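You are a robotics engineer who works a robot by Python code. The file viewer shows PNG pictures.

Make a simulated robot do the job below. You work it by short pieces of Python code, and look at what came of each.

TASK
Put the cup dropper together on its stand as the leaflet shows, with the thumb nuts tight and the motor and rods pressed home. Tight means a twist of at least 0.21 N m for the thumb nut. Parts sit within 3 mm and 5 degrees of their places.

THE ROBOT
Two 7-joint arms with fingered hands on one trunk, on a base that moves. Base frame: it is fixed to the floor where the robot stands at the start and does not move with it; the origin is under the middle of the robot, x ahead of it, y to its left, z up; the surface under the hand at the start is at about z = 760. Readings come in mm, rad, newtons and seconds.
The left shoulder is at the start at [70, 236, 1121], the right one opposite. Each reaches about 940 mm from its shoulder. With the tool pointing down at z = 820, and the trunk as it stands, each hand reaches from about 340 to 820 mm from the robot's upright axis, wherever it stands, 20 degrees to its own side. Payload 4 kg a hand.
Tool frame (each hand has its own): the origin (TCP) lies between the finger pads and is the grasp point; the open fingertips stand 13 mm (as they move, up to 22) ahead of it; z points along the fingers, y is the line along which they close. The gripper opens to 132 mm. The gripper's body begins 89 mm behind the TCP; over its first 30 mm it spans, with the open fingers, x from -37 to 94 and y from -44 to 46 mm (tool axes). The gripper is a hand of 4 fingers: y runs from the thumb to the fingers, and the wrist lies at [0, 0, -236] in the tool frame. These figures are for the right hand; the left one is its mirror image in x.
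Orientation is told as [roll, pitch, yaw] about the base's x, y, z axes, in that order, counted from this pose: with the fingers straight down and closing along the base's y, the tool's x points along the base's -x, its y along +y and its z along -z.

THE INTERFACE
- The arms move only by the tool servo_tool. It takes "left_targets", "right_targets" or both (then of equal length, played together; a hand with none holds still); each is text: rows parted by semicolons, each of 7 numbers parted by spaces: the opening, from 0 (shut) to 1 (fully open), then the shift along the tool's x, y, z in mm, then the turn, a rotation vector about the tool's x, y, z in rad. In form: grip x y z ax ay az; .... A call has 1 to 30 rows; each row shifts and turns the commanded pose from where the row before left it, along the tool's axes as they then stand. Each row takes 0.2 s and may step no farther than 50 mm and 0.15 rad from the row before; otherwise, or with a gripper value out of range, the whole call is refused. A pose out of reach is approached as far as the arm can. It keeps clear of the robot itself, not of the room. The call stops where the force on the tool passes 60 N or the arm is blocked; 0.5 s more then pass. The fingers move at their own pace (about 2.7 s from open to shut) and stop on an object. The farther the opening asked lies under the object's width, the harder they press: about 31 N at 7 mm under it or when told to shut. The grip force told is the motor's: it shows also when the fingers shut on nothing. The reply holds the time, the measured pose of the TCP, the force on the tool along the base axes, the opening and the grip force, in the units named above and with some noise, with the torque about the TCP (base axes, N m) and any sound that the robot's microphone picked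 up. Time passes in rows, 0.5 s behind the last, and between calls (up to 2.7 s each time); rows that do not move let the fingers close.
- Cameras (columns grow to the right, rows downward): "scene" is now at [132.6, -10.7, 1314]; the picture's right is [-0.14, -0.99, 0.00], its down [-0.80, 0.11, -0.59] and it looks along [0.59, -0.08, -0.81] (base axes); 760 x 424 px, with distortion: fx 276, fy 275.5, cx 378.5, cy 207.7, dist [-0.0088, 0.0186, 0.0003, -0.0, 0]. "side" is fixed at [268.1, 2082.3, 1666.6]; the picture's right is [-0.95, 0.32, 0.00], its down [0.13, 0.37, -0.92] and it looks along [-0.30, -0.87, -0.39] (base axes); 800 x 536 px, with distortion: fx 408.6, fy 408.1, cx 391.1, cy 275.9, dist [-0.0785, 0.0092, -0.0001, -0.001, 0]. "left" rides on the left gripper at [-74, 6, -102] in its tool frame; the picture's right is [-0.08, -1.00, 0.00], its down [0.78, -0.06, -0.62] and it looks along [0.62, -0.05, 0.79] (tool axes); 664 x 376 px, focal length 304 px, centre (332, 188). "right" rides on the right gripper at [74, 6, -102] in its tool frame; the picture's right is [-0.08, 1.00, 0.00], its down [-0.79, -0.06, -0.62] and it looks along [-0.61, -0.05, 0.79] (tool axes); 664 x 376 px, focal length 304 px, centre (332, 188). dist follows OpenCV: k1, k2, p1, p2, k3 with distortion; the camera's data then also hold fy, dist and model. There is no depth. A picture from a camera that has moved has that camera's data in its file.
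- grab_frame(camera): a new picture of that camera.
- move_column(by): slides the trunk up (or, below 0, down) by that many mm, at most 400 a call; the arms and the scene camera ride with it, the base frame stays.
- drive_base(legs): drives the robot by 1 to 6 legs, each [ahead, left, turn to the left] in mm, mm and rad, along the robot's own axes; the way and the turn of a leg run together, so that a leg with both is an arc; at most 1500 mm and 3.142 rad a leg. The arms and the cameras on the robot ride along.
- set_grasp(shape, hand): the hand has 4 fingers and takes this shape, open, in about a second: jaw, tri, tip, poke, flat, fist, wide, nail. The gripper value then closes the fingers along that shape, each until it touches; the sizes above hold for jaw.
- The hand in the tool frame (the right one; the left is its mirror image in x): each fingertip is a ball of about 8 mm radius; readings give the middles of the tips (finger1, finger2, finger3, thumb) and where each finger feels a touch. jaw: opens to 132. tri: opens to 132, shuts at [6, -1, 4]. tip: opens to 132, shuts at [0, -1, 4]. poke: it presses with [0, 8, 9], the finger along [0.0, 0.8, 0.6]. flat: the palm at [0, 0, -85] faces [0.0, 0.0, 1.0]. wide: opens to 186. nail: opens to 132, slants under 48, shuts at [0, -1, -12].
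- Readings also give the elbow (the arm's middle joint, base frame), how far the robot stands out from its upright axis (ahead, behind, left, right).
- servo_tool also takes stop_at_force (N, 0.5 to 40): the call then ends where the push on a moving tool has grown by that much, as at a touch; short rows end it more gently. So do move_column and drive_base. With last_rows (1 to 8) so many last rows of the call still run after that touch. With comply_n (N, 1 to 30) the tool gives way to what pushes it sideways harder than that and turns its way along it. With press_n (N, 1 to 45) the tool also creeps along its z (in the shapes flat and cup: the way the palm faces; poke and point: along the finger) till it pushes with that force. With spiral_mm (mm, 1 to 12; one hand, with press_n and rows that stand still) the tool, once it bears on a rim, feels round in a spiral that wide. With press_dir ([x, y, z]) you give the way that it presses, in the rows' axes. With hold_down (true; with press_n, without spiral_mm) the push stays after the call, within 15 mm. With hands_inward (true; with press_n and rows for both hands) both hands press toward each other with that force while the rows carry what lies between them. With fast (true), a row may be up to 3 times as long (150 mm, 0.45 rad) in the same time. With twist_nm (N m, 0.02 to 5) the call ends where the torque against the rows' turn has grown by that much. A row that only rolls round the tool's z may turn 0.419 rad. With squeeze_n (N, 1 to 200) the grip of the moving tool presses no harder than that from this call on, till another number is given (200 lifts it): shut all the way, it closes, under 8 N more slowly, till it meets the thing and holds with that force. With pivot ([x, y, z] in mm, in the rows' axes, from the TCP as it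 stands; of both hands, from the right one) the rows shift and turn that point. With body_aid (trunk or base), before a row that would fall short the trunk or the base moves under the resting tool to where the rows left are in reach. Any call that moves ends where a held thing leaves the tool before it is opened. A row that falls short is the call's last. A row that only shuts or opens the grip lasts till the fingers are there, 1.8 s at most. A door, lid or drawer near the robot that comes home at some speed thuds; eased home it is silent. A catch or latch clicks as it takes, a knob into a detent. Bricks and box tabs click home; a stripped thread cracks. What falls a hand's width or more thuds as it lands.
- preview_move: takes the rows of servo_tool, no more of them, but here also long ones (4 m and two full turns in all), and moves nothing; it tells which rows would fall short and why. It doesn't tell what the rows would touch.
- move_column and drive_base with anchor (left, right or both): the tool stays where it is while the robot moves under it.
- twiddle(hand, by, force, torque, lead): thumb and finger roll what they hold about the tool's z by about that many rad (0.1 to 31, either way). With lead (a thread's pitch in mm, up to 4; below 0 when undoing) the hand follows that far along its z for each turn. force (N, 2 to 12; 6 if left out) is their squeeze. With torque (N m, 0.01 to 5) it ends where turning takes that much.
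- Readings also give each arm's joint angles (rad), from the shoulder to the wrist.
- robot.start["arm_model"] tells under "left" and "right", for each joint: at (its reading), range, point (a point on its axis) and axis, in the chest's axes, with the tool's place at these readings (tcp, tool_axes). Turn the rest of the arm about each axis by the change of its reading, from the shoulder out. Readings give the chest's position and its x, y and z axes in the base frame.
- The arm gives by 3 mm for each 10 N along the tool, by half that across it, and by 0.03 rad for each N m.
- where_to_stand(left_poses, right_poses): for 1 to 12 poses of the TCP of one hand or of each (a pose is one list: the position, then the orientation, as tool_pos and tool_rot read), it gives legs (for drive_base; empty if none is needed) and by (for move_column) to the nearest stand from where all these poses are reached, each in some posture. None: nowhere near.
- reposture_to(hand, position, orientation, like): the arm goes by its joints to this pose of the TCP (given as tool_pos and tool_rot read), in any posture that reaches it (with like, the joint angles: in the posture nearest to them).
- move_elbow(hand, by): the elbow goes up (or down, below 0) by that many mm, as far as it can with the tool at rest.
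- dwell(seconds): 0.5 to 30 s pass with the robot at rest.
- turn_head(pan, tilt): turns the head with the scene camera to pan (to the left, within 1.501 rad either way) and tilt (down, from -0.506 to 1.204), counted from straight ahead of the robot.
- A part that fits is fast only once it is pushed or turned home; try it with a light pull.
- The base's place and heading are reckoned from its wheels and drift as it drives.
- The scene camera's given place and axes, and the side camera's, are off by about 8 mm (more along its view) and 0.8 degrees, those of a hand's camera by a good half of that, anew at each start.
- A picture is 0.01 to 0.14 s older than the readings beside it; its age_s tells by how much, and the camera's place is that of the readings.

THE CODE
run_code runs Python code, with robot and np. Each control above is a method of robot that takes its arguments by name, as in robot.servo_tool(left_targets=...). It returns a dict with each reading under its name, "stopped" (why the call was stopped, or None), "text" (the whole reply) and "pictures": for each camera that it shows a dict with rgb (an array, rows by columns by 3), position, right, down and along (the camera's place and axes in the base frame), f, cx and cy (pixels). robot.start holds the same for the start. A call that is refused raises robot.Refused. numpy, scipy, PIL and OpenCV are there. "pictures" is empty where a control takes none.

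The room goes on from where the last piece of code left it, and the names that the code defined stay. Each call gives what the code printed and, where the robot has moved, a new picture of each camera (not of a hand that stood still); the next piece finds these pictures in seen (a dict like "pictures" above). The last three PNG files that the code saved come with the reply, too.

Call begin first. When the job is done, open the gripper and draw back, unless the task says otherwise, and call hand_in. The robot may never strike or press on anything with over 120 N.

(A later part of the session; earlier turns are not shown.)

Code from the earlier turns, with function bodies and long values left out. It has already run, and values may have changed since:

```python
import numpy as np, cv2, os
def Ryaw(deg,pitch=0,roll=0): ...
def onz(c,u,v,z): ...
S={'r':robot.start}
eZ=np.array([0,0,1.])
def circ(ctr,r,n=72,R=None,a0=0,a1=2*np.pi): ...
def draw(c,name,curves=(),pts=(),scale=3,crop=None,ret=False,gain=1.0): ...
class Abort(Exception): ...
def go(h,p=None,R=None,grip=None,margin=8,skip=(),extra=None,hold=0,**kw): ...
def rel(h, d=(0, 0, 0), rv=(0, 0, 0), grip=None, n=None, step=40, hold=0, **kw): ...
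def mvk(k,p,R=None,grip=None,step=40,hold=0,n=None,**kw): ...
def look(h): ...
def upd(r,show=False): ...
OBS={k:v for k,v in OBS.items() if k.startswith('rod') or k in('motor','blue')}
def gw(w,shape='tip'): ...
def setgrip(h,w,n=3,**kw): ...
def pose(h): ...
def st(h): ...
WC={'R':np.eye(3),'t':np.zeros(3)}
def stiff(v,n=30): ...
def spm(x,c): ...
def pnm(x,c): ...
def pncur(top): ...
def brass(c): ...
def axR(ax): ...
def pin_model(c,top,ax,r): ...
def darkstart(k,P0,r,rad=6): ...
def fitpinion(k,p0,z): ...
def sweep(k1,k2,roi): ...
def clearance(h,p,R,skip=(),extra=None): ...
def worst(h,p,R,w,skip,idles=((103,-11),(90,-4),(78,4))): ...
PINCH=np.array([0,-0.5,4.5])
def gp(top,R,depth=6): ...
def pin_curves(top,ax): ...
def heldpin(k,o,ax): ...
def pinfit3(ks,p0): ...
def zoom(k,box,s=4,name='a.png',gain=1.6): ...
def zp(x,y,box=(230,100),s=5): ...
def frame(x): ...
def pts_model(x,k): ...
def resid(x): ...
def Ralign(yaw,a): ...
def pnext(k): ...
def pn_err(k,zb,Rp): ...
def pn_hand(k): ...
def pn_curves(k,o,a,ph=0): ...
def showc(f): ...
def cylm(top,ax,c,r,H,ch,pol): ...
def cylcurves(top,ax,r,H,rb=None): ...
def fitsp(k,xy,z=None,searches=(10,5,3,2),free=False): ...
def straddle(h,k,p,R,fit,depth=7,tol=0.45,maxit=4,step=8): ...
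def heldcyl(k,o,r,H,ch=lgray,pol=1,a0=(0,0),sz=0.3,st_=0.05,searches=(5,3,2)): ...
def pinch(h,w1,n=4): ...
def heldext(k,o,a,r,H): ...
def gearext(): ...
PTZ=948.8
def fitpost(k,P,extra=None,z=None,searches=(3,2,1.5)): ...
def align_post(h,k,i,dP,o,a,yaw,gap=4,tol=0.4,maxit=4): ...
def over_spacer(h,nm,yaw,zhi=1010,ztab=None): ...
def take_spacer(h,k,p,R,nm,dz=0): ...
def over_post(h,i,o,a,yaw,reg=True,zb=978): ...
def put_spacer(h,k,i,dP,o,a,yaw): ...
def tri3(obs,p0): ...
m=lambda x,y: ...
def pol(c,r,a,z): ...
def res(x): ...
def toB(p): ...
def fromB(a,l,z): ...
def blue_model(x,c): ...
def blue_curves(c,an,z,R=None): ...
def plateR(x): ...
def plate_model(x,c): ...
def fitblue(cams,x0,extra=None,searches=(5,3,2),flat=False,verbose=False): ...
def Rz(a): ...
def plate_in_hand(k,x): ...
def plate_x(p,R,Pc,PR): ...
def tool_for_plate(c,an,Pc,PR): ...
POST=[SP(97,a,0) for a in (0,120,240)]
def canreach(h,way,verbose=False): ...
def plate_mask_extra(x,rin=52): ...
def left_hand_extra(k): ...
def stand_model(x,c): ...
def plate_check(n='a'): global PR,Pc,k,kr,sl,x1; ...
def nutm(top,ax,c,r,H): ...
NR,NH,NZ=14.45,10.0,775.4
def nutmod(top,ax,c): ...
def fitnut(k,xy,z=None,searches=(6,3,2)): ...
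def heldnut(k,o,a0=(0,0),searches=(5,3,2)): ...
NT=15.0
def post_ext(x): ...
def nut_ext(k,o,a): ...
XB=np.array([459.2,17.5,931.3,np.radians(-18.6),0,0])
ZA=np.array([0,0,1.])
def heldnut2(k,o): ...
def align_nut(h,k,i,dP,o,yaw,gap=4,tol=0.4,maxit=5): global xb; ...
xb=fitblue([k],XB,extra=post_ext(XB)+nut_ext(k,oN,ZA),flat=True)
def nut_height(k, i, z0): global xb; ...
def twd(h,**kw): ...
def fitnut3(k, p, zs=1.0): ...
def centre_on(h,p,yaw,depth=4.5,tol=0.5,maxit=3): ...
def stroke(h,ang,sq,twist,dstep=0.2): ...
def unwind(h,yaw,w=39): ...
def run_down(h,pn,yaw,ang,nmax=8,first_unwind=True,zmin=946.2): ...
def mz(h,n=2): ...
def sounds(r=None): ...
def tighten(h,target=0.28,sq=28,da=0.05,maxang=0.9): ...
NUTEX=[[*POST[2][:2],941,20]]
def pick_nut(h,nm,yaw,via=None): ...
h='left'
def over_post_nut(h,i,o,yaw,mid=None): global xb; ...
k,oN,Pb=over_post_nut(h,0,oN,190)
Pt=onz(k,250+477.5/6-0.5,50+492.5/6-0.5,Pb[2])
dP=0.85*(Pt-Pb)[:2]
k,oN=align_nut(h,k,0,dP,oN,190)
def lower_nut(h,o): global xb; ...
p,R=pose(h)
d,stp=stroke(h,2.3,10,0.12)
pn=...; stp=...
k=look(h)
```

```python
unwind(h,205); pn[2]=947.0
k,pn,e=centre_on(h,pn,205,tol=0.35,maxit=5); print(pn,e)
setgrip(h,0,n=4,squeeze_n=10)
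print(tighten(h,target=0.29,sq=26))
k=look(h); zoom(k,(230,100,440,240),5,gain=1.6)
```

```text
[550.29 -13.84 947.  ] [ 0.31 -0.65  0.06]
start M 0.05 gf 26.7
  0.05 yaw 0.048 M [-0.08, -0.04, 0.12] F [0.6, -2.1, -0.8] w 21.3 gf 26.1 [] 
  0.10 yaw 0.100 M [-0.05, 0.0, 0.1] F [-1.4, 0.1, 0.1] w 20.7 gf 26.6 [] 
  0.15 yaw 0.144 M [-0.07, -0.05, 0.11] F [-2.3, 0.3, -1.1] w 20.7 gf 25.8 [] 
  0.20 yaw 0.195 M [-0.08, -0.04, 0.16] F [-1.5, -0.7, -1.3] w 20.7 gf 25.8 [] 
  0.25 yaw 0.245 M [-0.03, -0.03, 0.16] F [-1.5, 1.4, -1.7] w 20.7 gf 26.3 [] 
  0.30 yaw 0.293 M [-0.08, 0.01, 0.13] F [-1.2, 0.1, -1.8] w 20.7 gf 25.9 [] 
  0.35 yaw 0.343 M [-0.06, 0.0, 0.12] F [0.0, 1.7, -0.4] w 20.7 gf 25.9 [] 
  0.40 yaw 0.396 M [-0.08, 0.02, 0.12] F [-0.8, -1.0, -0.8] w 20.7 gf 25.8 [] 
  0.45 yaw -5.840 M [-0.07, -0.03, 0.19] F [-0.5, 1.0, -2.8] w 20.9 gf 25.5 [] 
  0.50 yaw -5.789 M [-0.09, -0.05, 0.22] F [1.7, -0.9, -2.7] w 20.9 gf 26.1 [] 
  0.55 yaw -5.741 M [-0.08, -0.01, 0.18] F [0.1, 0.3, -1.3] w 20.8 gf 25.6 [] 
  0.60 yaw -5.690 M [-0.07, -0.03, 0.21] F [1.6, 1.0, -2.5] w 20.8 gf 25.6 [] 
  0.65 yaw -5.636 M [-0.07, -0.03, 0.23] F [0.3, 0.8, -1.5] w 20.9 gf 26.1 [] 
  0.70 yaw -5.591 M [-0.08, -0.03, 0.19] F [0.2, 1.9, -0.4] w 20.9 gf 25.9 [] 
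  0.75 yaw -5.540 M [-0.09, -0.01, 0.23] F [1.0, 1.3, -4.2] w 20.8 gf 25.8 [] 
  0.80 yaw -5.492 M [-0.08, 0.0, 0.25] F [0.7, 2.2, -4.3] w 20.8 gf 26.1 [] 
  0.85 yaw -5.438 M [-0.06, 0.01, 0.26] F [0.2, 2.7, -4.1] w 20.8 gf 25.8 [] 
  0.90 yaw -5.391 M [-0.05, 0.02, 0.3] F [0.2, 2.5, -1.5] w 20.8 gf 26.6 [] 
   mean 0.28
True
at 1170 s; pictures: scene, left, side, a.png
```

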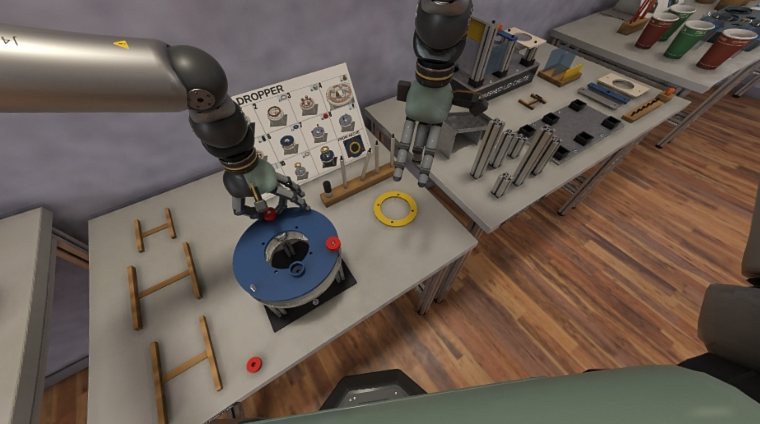

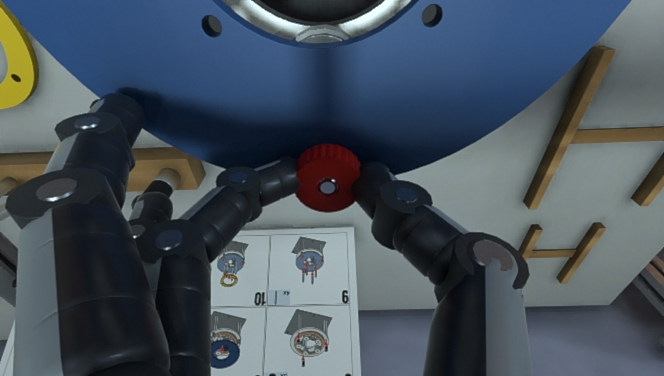

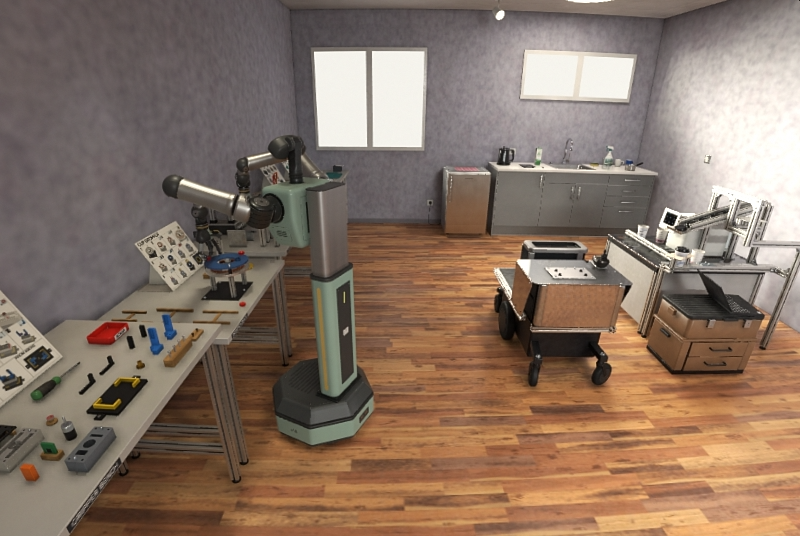

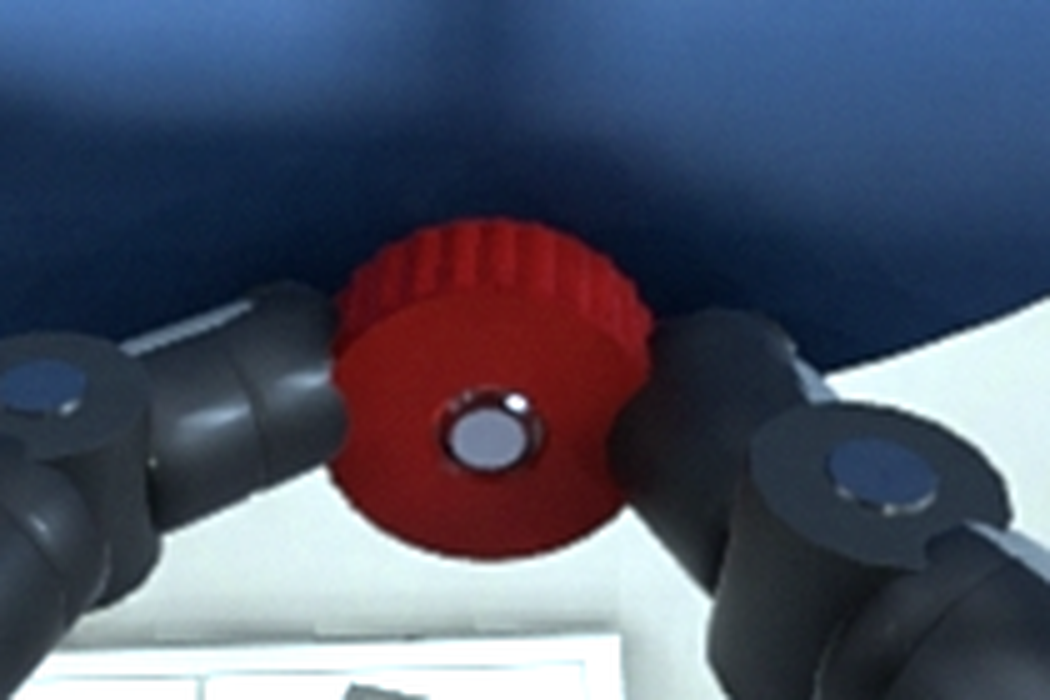

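```python
print(S['r']['left_touch'], S['r']['left_moment'])
setgrip(h,41,n=4,squeeze_n=8); st(h)
rel(h,d=(0,0,45),n=5,stop_at_force=5); st(h)
OBS['nut0']=(POST[0][:2].copy(),15,949); NUTEX.append([*POST[0][:2],941,20])
p,R=pose(h); go(h,np.array([p[0],p[1],1030.]),R,grip=gw(44))
go(h,np.array([640,130,1030.]),Ryaw(120)); st(h)
upd(robot.drive_base(legs=[[-140,0,0]])); print(S['r']['stopped'], S['r']['robot x, y, heading']); st('left'); st('right')
n1=OBS['n1'][0]; P=POST[1]
for y in (30,60,90,120): print('L n1',y,canreach('left',[((n1[0],n1[1],1000),Ryaw(y)),((n1[0],n1[1],775),Ryaw(y))]))
print(canreach('left',[((P[0],P[1],1000),Ryaw(115)),((P[0],P[1],947),Ryaw(115)),((P[0],P[1],947),Ryaw(50)),((P[0],P[1],947),Ryaw(-20))]))
```

```text
[None, [0.1, 14.1, 4.8], None, [1.1, -14.7, 2.8]] [-0.07, 0.05, 0.27]
left t 1172.9 pos [548.3 -13.9 949. ] rot [ -0.2  -0.  153.5] F [-0.3, -0.6, -0.1] M [-0.01, -0.04, 0.02] w 43.1 gf 0.0
left t 1175.2 pos [548.5 -13.4 992. ] rot [ -0.1   0.  153.5] F [0.5, 0.1, 1.2] M [0.02, 0.02, -0.05] w 43.1 gf 0.1
left t 1177.6 pos [ 642.2  128.5 1026.9] rot [ -0.1  -0.1 119.8] F [0.0, 0.0, -0.4] M [0.02, 0.05, 0.04] w 44.4 gf 0.1
None [-52.2, 320.5, -0.762]
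left t 1179.5 pos [ 540.   229.1 1026.9] rot [ -0.2  -0.1 120. ] F [-0.2, -0.6, 0.3] M [-0.04, 0.02, 0.02] w 44.4 gf 0.0
right t 1179.5 pos [ 238.7 -181.6 1058.3] rot [ 0.3 -0.1 20.3] F [0.8, 0.0, 0.3] M [0.04, 0.02, 0.0] w 42.8 gf 0.0
L n1 30 OK
L n1 60 OK
L n1 90 OK
L n1 120 OK
OK
at 1180 s; pictures: scene, right, left, side
```

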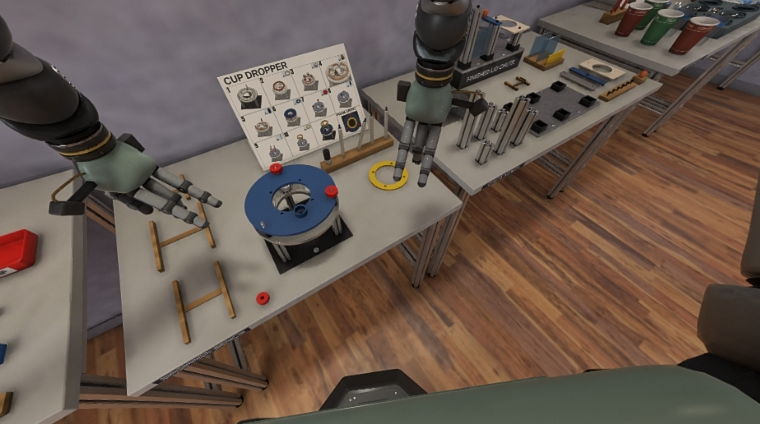

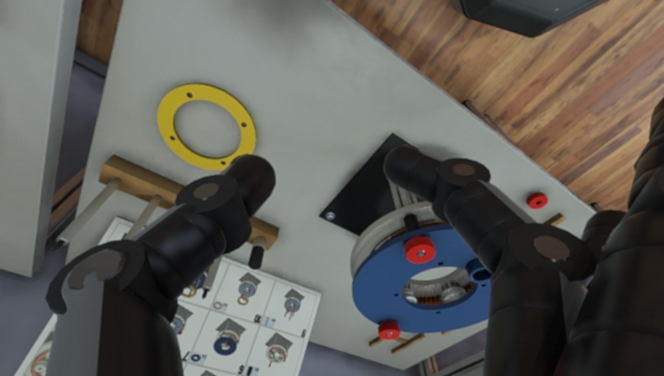

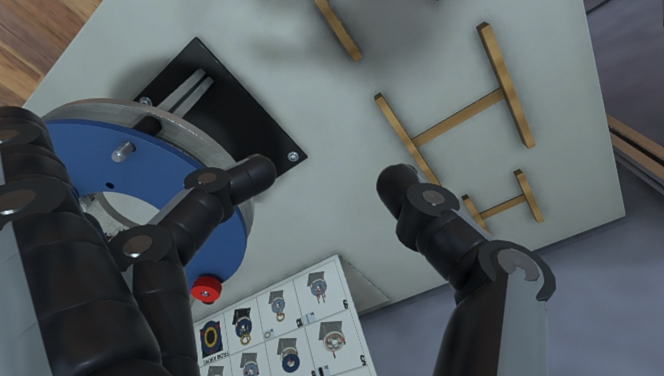

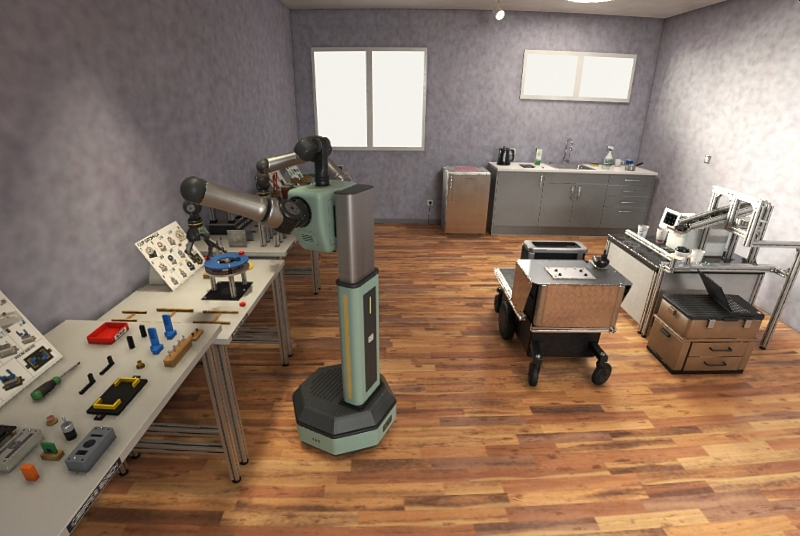

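```python
def reg_plate(h,k=None,extra=()):
    k=k or look(h)
    xb=fitblue([k],XB,extra=post_ext(XB)+NUTEX+list(extra),flat=True,searches=(12,8,5,3,2),verbose=True)
    d=XB[:2]-xb[:2]; print('plate',np.round(xb[:3],1),round(np.degrees(xb[3]),2),'drift',np.round(d,1))
    draw(k,'b.png',curves=blue_curves(xb[:2],xb[3],xb[2]),scale=2,gain=1.3)
    WC['t']=WC['t']+[d[0],d[1],0]
    return xb
XB=np.array([459.3,18.3,931.0,np.radians(-18.7),0,0])
go(h,np.array([440,110,1020.]),Ryaw(90),grip=gw(90),hold=1)
reg_plate(h)
k,oN=pick_nut(h,'n1',70)
```

```text
n/med [(180, 0.25)]
plate [458.9  18.  930.5] -18.87 drift [0.4 0.3]
left t 1184.5 pos [401.8 216.1 815.2] rot [-0.2 -0.1 69.9] F [0.1, -0.8, 0.1] M [-0.06, -0.03, 0.01] w 44.5 gf 0.0
[398.58 215.02 775.4 ]
  err tool [-0.02  1.26 16.74] p [398.18 215.08 775.4 ]
STOPPED: stopped in row 5 (left hand): the force on the tool changed by as much as was asked; the commanded pose now li
Traceback (most recent call last):
  File "code164", line 11, in <module>
    k,oN=pick_nut(h,'n1',70)
         ~~~~~~~~^^^^^^^^^^^
  File "code158", line 9, in pick_nut
    k,p=straddle(h,k,p,R,fitnut,depth=4.7,step=5)
        ~~~~~~~~^^^^^^^^^^^^^^^^^^^^^^^^^^^^^^^^^
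  File "code109", line 10, in straddle
    if S['r']['stopped']: raise Abort('touch')
                          ^^^^^^^^^^^^^^^^^^^^
Abort: touch
at 1189 s; pictures: scene, left, side, b.png
```

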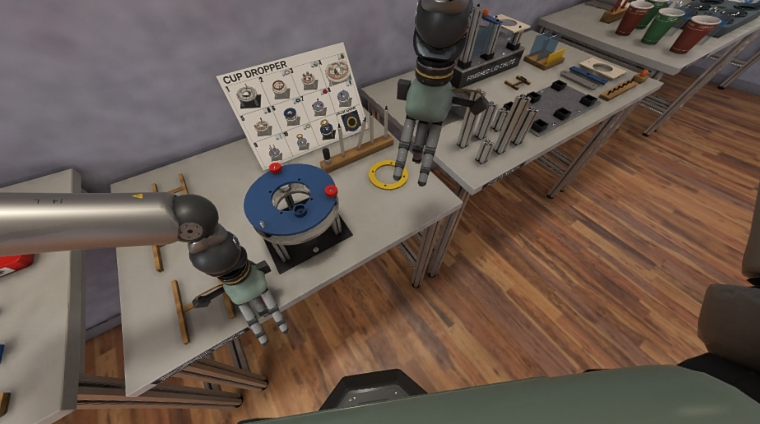

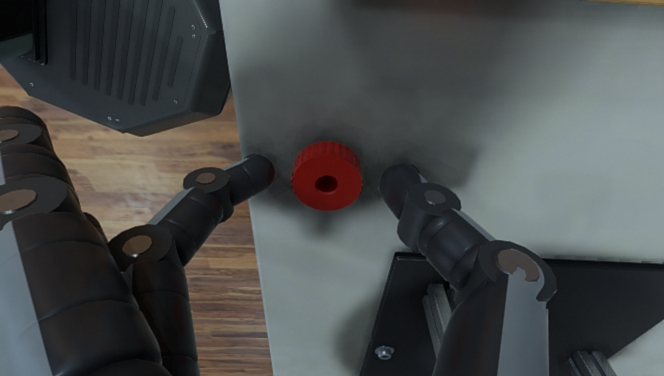

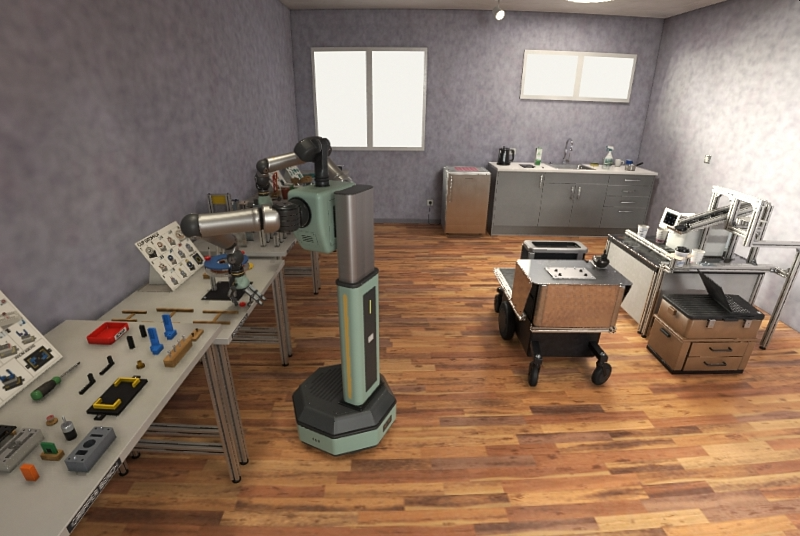

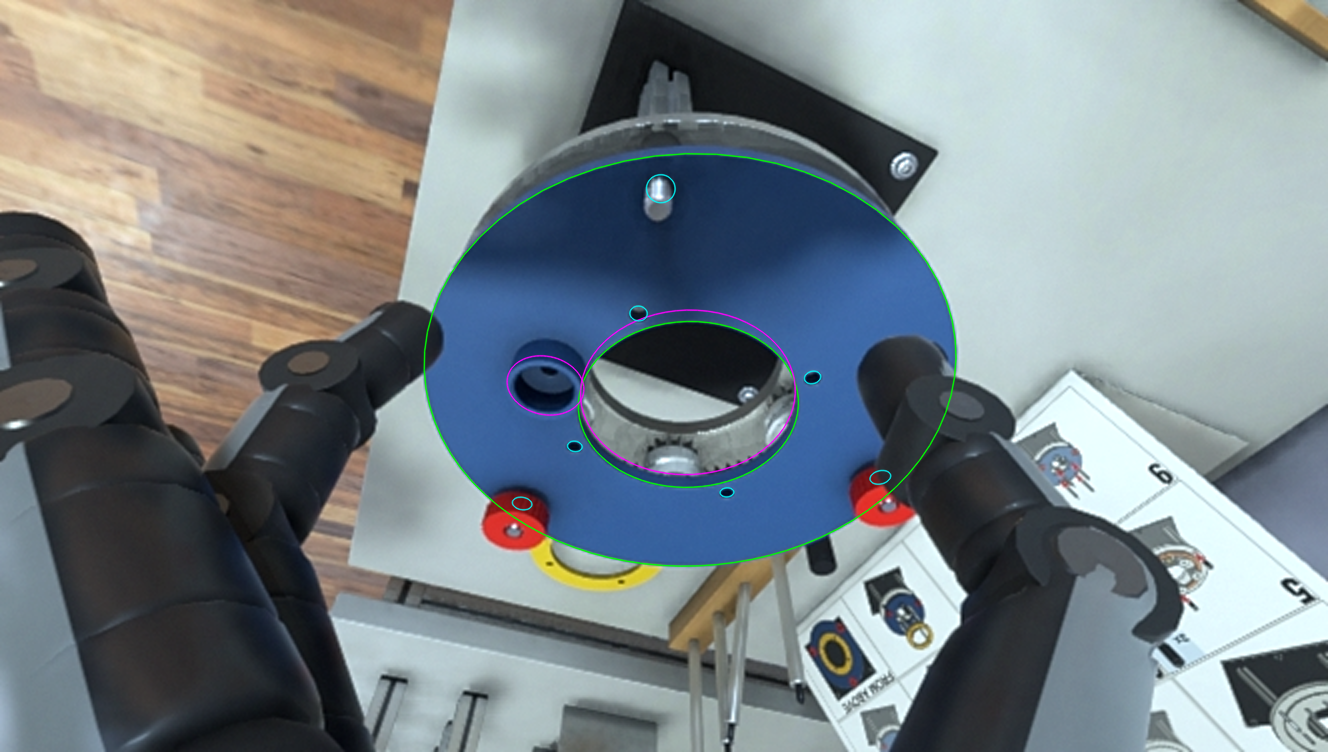

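```python
st(h); print(S['r'].get('left_touch'))
k=look(h); p=fitnut(k,[398.2,215.1]); R=Ryaw(70); print(p,k['p'],R.T@(p-4.7*eZ-R@PINCH-k['p']))
draw(k,'a.png',curves=cylcurves(p,eZ,NR,NH,4.3),pts=[k['p']+k['R']@np.array(t) for t in k['tips'][[1,3]]]+[p-4.7*eZ],scale=5,crop=(230,100,440,240),gain=1.5)
```

```text
left t 1188.5 pos [396.5 212.6 774.9] rot [ 0.3  0.1 70. ] F [0.3, -0.4, 1.4] M [-0.02, 0.01, -0.02] w 44.7 gf 0.1
[None, [0.1, 29.7, 13.8], None, [-0.3, -35.4, 14.4]]
[398.62 214.03 775.4 ] [398.03 213.08 774.86] [-1.09  0.28 -0.34]
at 1189 s; pictures: scene, side, a.png
```

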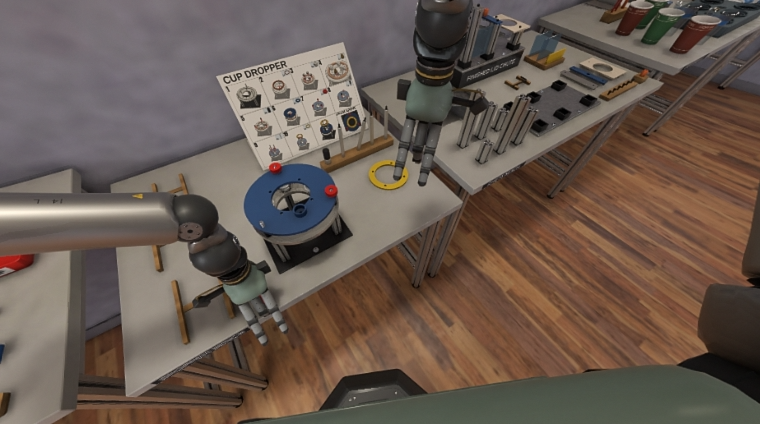

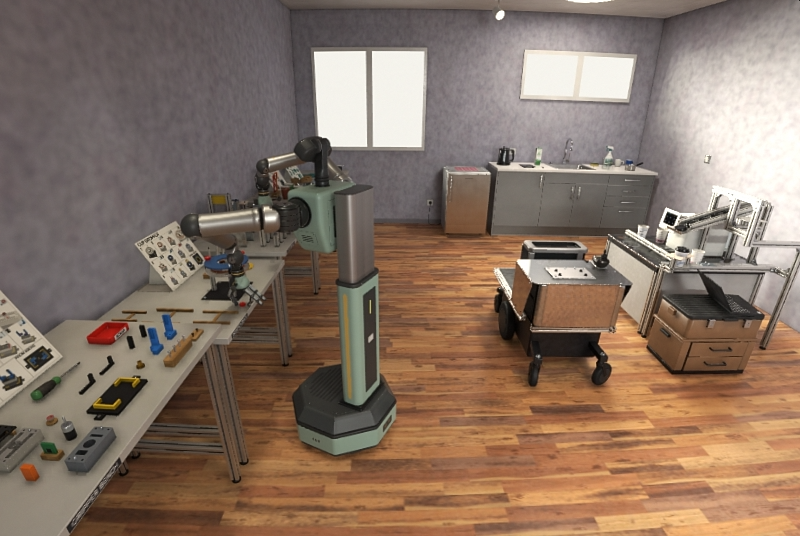

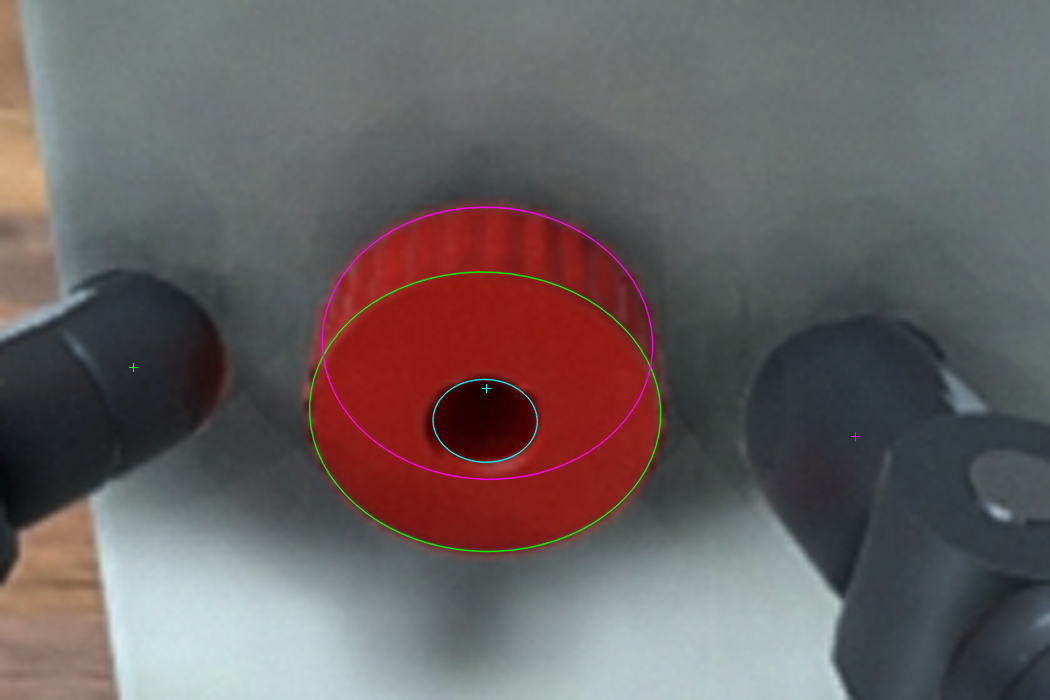

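```python
mvk(k,p-3.9*eZ-R@PINCH,R,hold=1)
k=look(h); p=fitnut(k,p); print(R.T@(p-3.9*eZ-R@PINCH-k['p']))
o0=k['R'].T@(p-k['p'])
pinch(h,34,n=5)
rel(h,d=(0,0,25),n=4,hold=1,squeeze_n=7); st(h)
k=look(h); oN=heldnut2(k,o0); print(o0,oN); OBS.pop('n1',None)
p,R=pose(h); go(h,np.array([p[0],p[1],1015.]),R)
k,oN,Pb=over_post_nut(h,1,oN,110)
```

```text
[-0.34  0.27 -1.02]
left t 1193.9 pos [396.8 213.8 775.9] rot [ 0.4  0.1 70. ] F [-0.2, -0.1, 0.0] M [-0.04, -0.01, 0.01] w 23.2 gf 4.8
touch [None, [0.0, 14.2, 4.8], None, [-0.1, -13.6, 4.2]]
left t 1195.1 pos [396.1 215.1 799.3] rot [ 0.3  0.1 69.9] F [-0.1, -1.1, 0.5] M [0.01, 0.01, -0.03] w 22.5 gf 7.3
[-0.34 -0.23 -0.42] [-0.18  0.75 -0.42]
left t 1199.8 pos [441.1 114.3 991.6] rot [  0.2   0.2 109.7] F [0.8, -0.7, -0.8] M [-0.03, 0.0, -0.02] w 22.7 gf 7.0
  n/med [(132, 0.24)]
[459.53  17.85 929.46] -18.79167470882038
at 1200 s; pictures: scene, left, side, a.png, b.png
```

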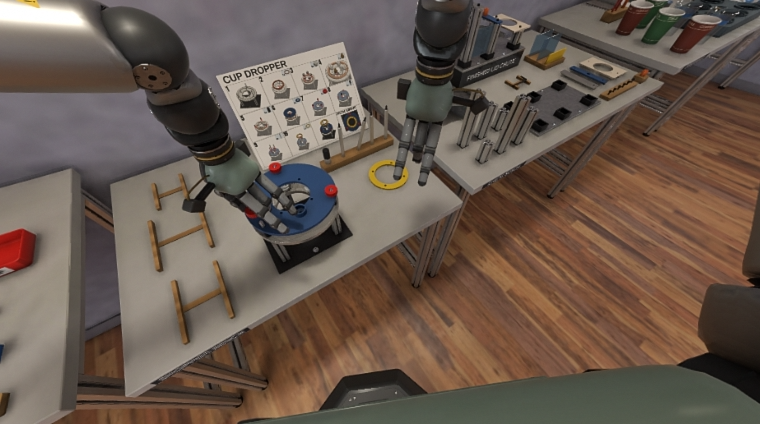

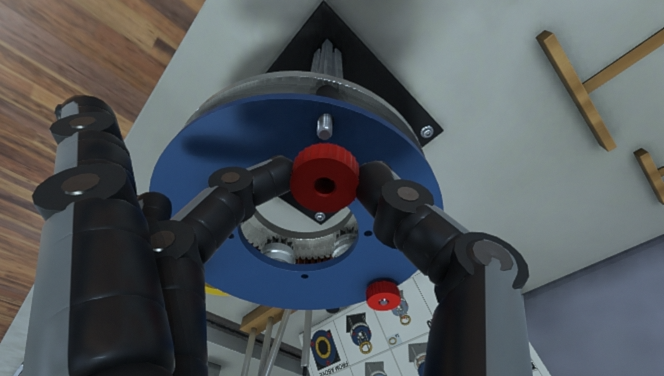

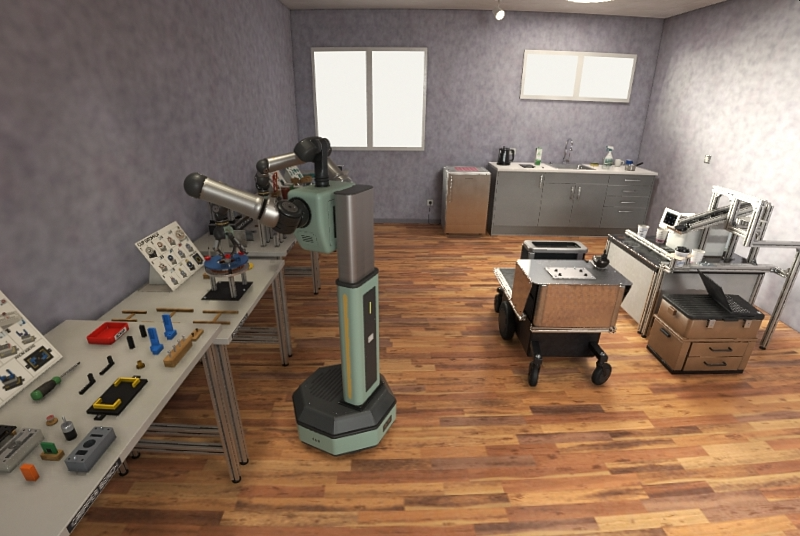

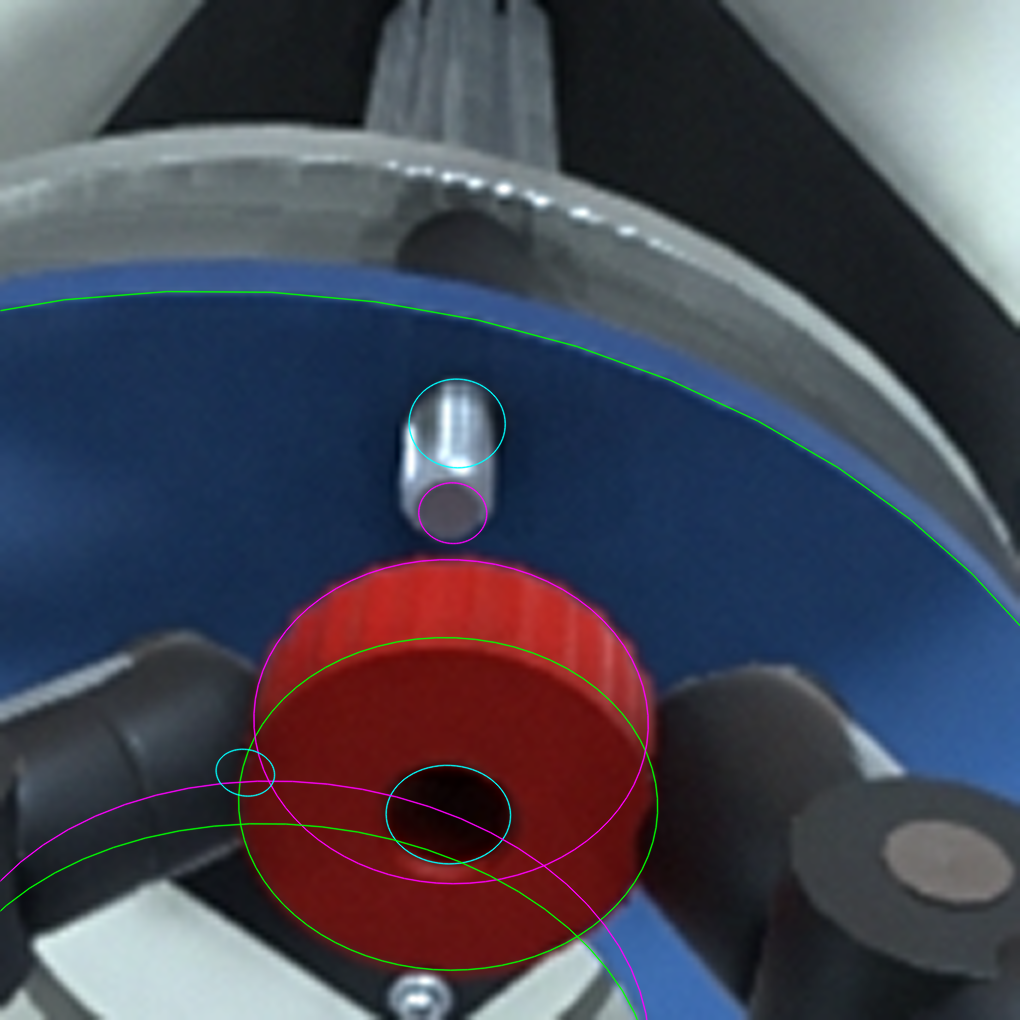

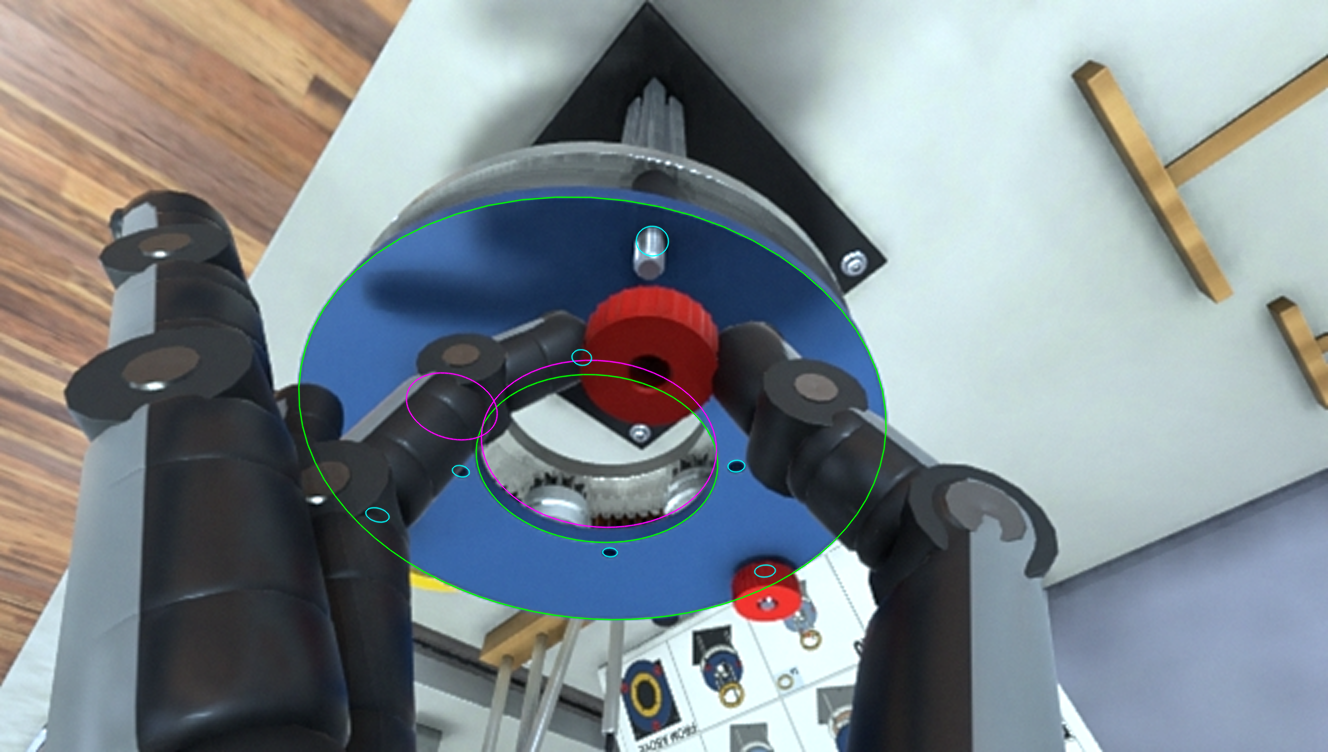

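```python
k,oN=align_nut(h,k,1,(-0.2,-0.1),oN,108)
k,pn=lower_nut(h,oN)
if not (18.5<pn[2]-xb[2]<22.5): raise Abort('nut height')
d,stp=stroke(h,2.2,10,0.12); pn[2]-=1.25*d/2/np.pi
if not stp: pn,stp=run_down(h,pn,108,2.2,nmax=13,zmin=946.8)
st(h)
k=look(h); zoom(k,(230,100,440,240),5,'b.png',gain=1.6)
```

```text
err [ -0.63  -0.75 -25.04] plate [459.5  17.8 929.5] -18.79 o [-0.09  0.67 -0.42]
  err [-0.47 -1.56 -1.96] plate [458.9  18.4 930.3] -18.99 o [-0.24  0.62 -0.42]
  err [0.02 0.29 0.07] plate [459.8  18.  929.9] -19.08 o [-0.23  0.61 -0.42]
STOPPED: stopped in row 12 (left hand): the force on the tool changed by as much as was asked; the commanded pose now l
left t 1206.4 pos [439.5 113.8 951. ] rot [ -0.1  -0.3 107.9] F [-1.9, 0.8, 0.8] M [0.01, -0.01, -0.02] w 23.5 gf 7.1
nut top over plate 21.24693361150969 [439.43 113.15 951.25] [-0.46  0.11 -0.42]
  turned 2.20 w 22.3 21.2 F0 [-1.5, 3.2, 0.6] F [-4.2, 0.6, -0.3] M [-0.01, 0.07, 0.0] gf 9.7  []
  turned 2.21 w 24.6 24.4 F0 [-0.9, 0.1, 0.3] F [1.6, -0.2, 0.5] M [0.02, -0.01, 0.01] gf 11.5  []
  turned 2.20 w 23.9 23.0 F0 [-1.5, 0.1, 0.2] F [-2.7, -0.7, 0.2] M [0.03, -0.02, 0.03] gf 11.9  []
  turned 2.20 w 22.7 22.7 F0 [0.0, 0.0, 0.1] F [-1.6, 0.7, 0.4] M [0.01, 0.01, 0.02] gf 11.8  []
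  turned 2.21 w 24.4 23.9 F0 [-2.6, -0.3, 0.2] F [0.3, -0.5, -0.5] M [0.0, 0.01, 0.04] gf 12.3  []
  turned 2.20 w 23.9 23.2 F0 [-0.6, 0.0, 0.0] F [2.5, 1.0, 0.9] M [0.02, -0.02, 0.05] gf 12.4  []
  turned 2.21 w 24.3 23.9 F0 [0.9, -0.9, -0.2] F [0.7, 0.6, 0.3] M [0.0, 0.01, 0.02] gf 11.3  []
  turned 2.20 w 20.4 19.6 F0 [-0.1, -1.2, 1.0] F [0.5, -0.2, 0.1] M [-0.01, 0.0, 0.03] gf 10.1  []
  turned 2.21 w 25.4 22.1 F0 [1.3, -1.7, 0.5] F [-2.3, 1.0, 0.7] M [0.02, 0.02, 0.02] gf 11.8  []
  turned 2.21 w 24.8 24.1 F0 [2.3, 0.2, 0.5] F [-1.1, -1.0, 0.4] M [0.02, -0.01, 0.02] gf 5.2  []
  turned 2.21 w 19.4 19.3 F0 [-1.7, -0.4, -0.5] F [1.1, 1.7, -0.2] M [0.03, 0.0, 0.05] gf 12.0  []
STOPPED: stopped in row 10 (left hand): the torque grew by the amount asked; the commanded pose is now the measured one
  turned 1.81 w 21.9 20.1 F0 [-0.5, 0.1, 0.1] F [0.5, 2.1, -0.5] M [-0.02, 0.01, 0.06] gf 12.0 stopped in row 10 (left hand): the torque grew by the amount asked; th []
total 23.845000000000002 z 946.8
left t 1322.6 pos [438.4 114.4 945.6] rot [0.3 0.3 4.2] F [0.5, 2.1, -0.5] M [-0.02, 0.01, 0.06] w 20.1 gf 12.0
at 1323 s; pictures: scene, left, side, a.png, b.png
```

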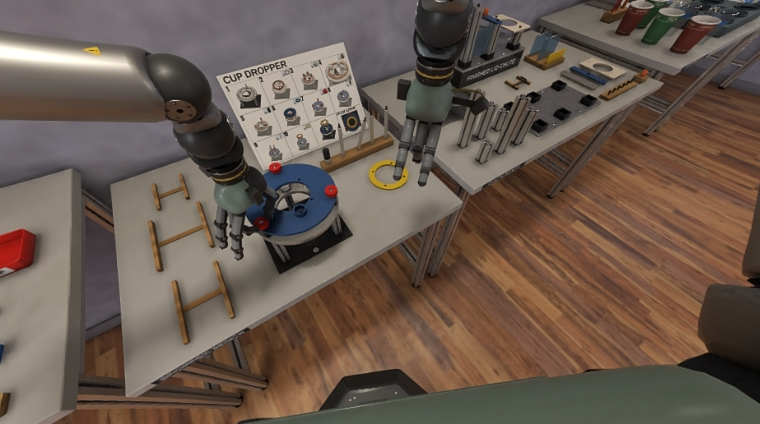

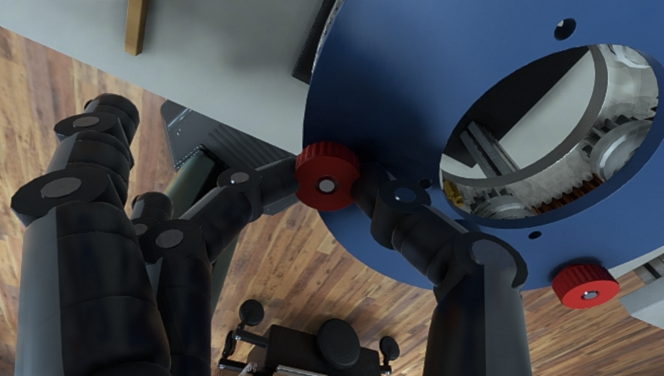

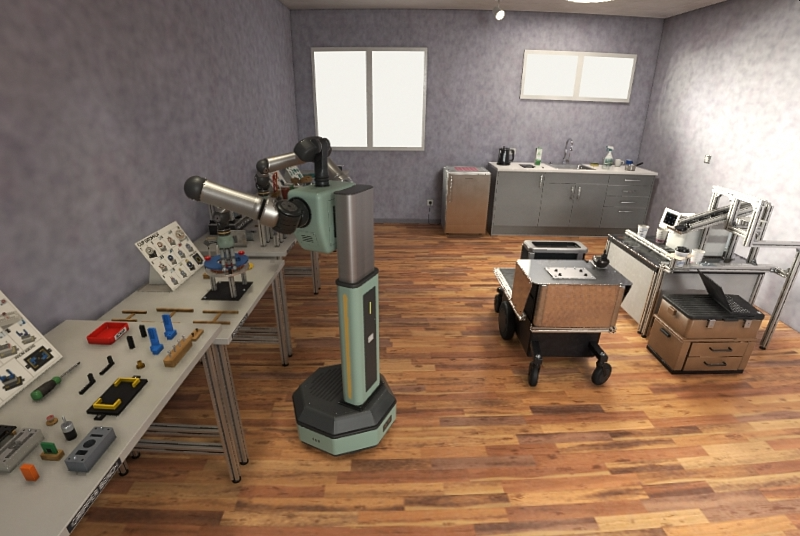

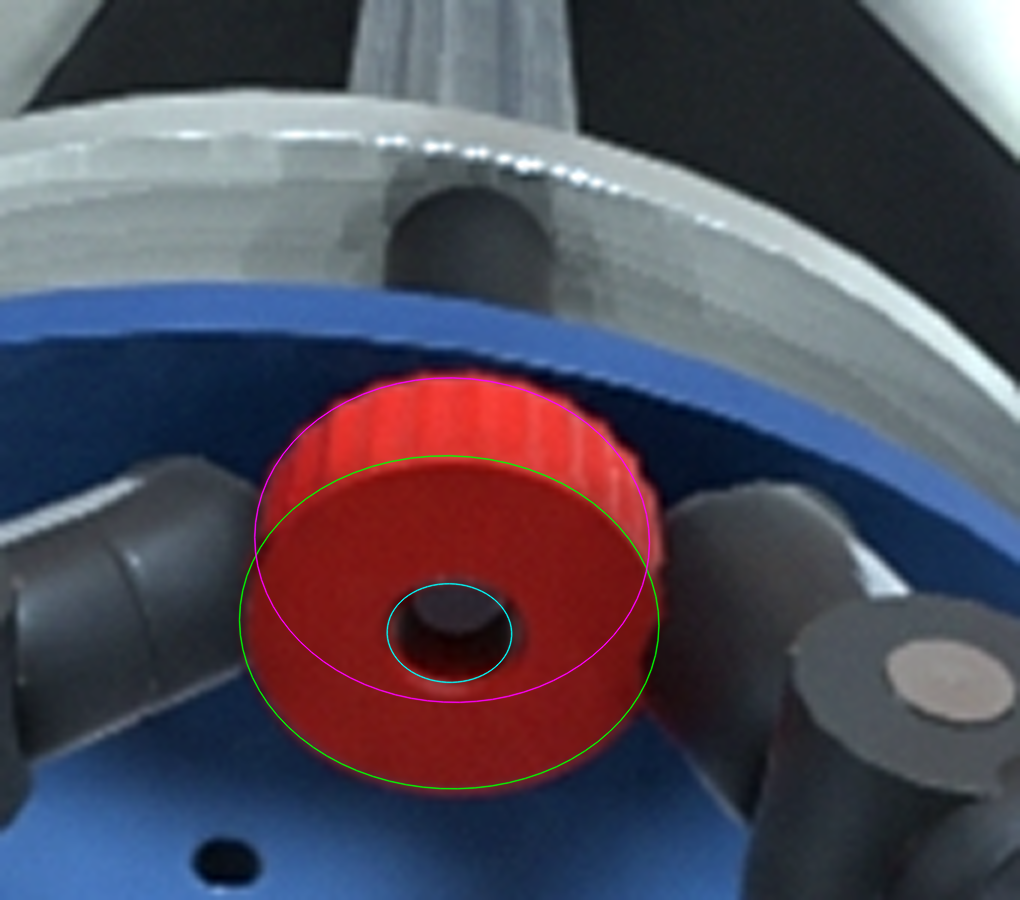

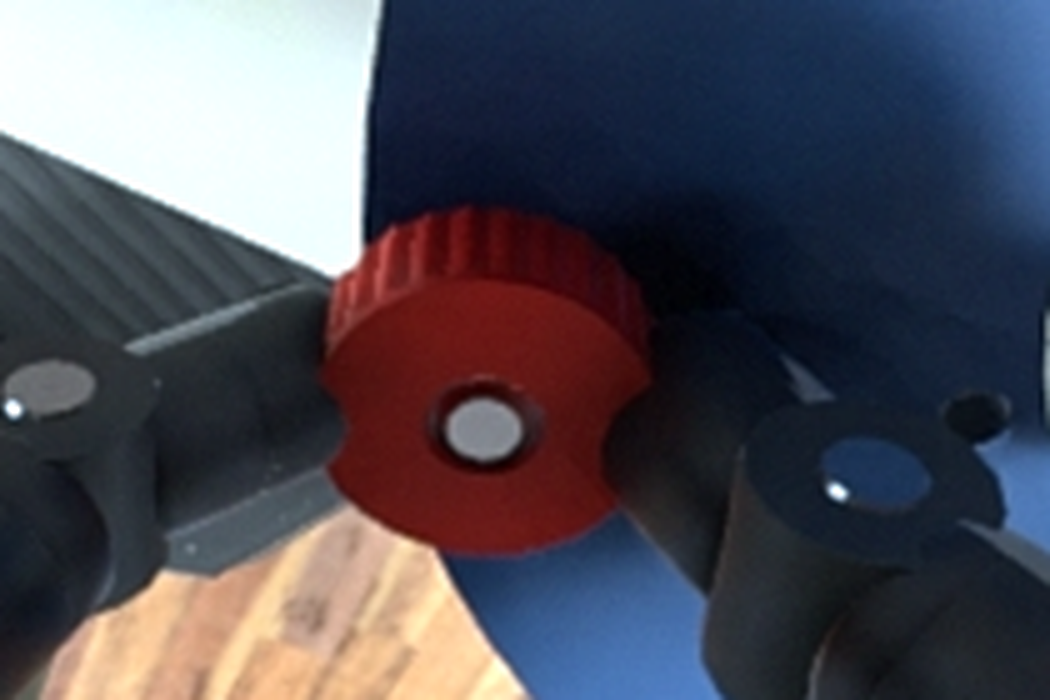

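```python
unwind(h,70); pn[2]=946.6
k,pn,e=centre_on(h,pn,70,tol=0.35,maxit=5); print(pn,e)
setgrip(h,0,n=4,squeeze_n=10)
ok=tighten(h,target=0.29,sq=26,da=0.06,maxang=1.3); print(ok,S['r']['left_touch'])
k=look(h); zoom(k,(230,100,440,240),5,gain=1.6)
```

```text
[440.89 112.78 946.6 ] [-0.03 -0.52  0.4 ]
start M 0.0 gf 26.0
  0.06 yaw 0.060 M [0.02, 0.01, 0.02] F [2.9, -2.1, 1.5] w 16.2 gf 25.7 [] 
  0.12 yaw 0.112 M [-0.03, -0.11, 0.01] F [3.5, -1.5, 4.3] w 16.6 gf 25.9 [] 
  0.18 yaw 0.173 M [-0.01, 0.02, 0.03] F [2.3, -1.3, 0.7] w 16.6 gf 26.2 [] 
  0.24 yaw 0.233 M [0.02, 0.04, 0.03] F [2.9, -1.0, 1.2] w 16.6 gf 25.9 [] 
  0.30 yaw 0.296 M [-0.01, 0.03, 0.03] F [4.3, -2.1, -0.4] w 16.6 gf 25.9 [] 
  0.36 yaw 0.362 M [0.02, 0.01, 0.02] F [2.7, -1.1, -0.2] w 16.6 gf 26.3 [] 
  0.42 yaw 0.413 M [0.05, 0.04, 0.07] F [1.9, -1.6, -0.5] w 16.6 gf 25.3 [] 
  0.48 yaw 0.472 M [0.01, 0.06, 0.03] F [0.9, -0.7, 0.0] w 16.6 gf 26.6 [] 
  0.54 yaw 0.530 M [-0.01, -0.01, 0.24] F [1.6, 0.6, -0.5] w 16.6 gf 25.9 [] 
  0.60 yaw 0.592 M [0.05, 0.04, 0.05] F [1.2, -0.1, -0.4] w 16.6 gf 26.4 [] 
  0.66 yaw 0.656 M [0.02, 0.03, 0.15] F [2.1, -2.6, 0.0] w 16.7 gf 26.5 [] 
  0.72 yaw 0.720 M [-0.01, 0.02, 0.06] F [-1.6, -1.8, -0.3] w 16.6 gf 26.1 [] 
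  0.78 yaw 0.770 M [0.01, 0.04, 0.09] F [-3.8, -1.9, 0.0] w 16.6 gf 26.0 [] 
  0.84 yaw 0.837 M [0.06, 0.01, 0.17] F [-5.1, -0.6, -0.5] w 16.6 gf 26.2 [] 
  0.90 yaw 0.896 M [0.05, 0.05, 0.2] F [-4.5, -1.3, -0.1] w 16.5 gf 26.5 [] 
  0.96 yaw 0.952 M [0.03, 0.03, 0.28] F [-5.9, -2.0, -0.1] w 16.5 gf 26.1 [] 
   mean 0.25
  1.02 yaw 1.015 M [0.07, 0.06, 0.29] F [-6.8, -2.4, 0.3] w 16.5 gf 26.3 [] 
   mean 0.3
True [None, [-0.2, 13.6, 3.7], None, [0.5, -12.6, 3.2]]
at 1340 s; pictures: scene, left, side, a.png
```

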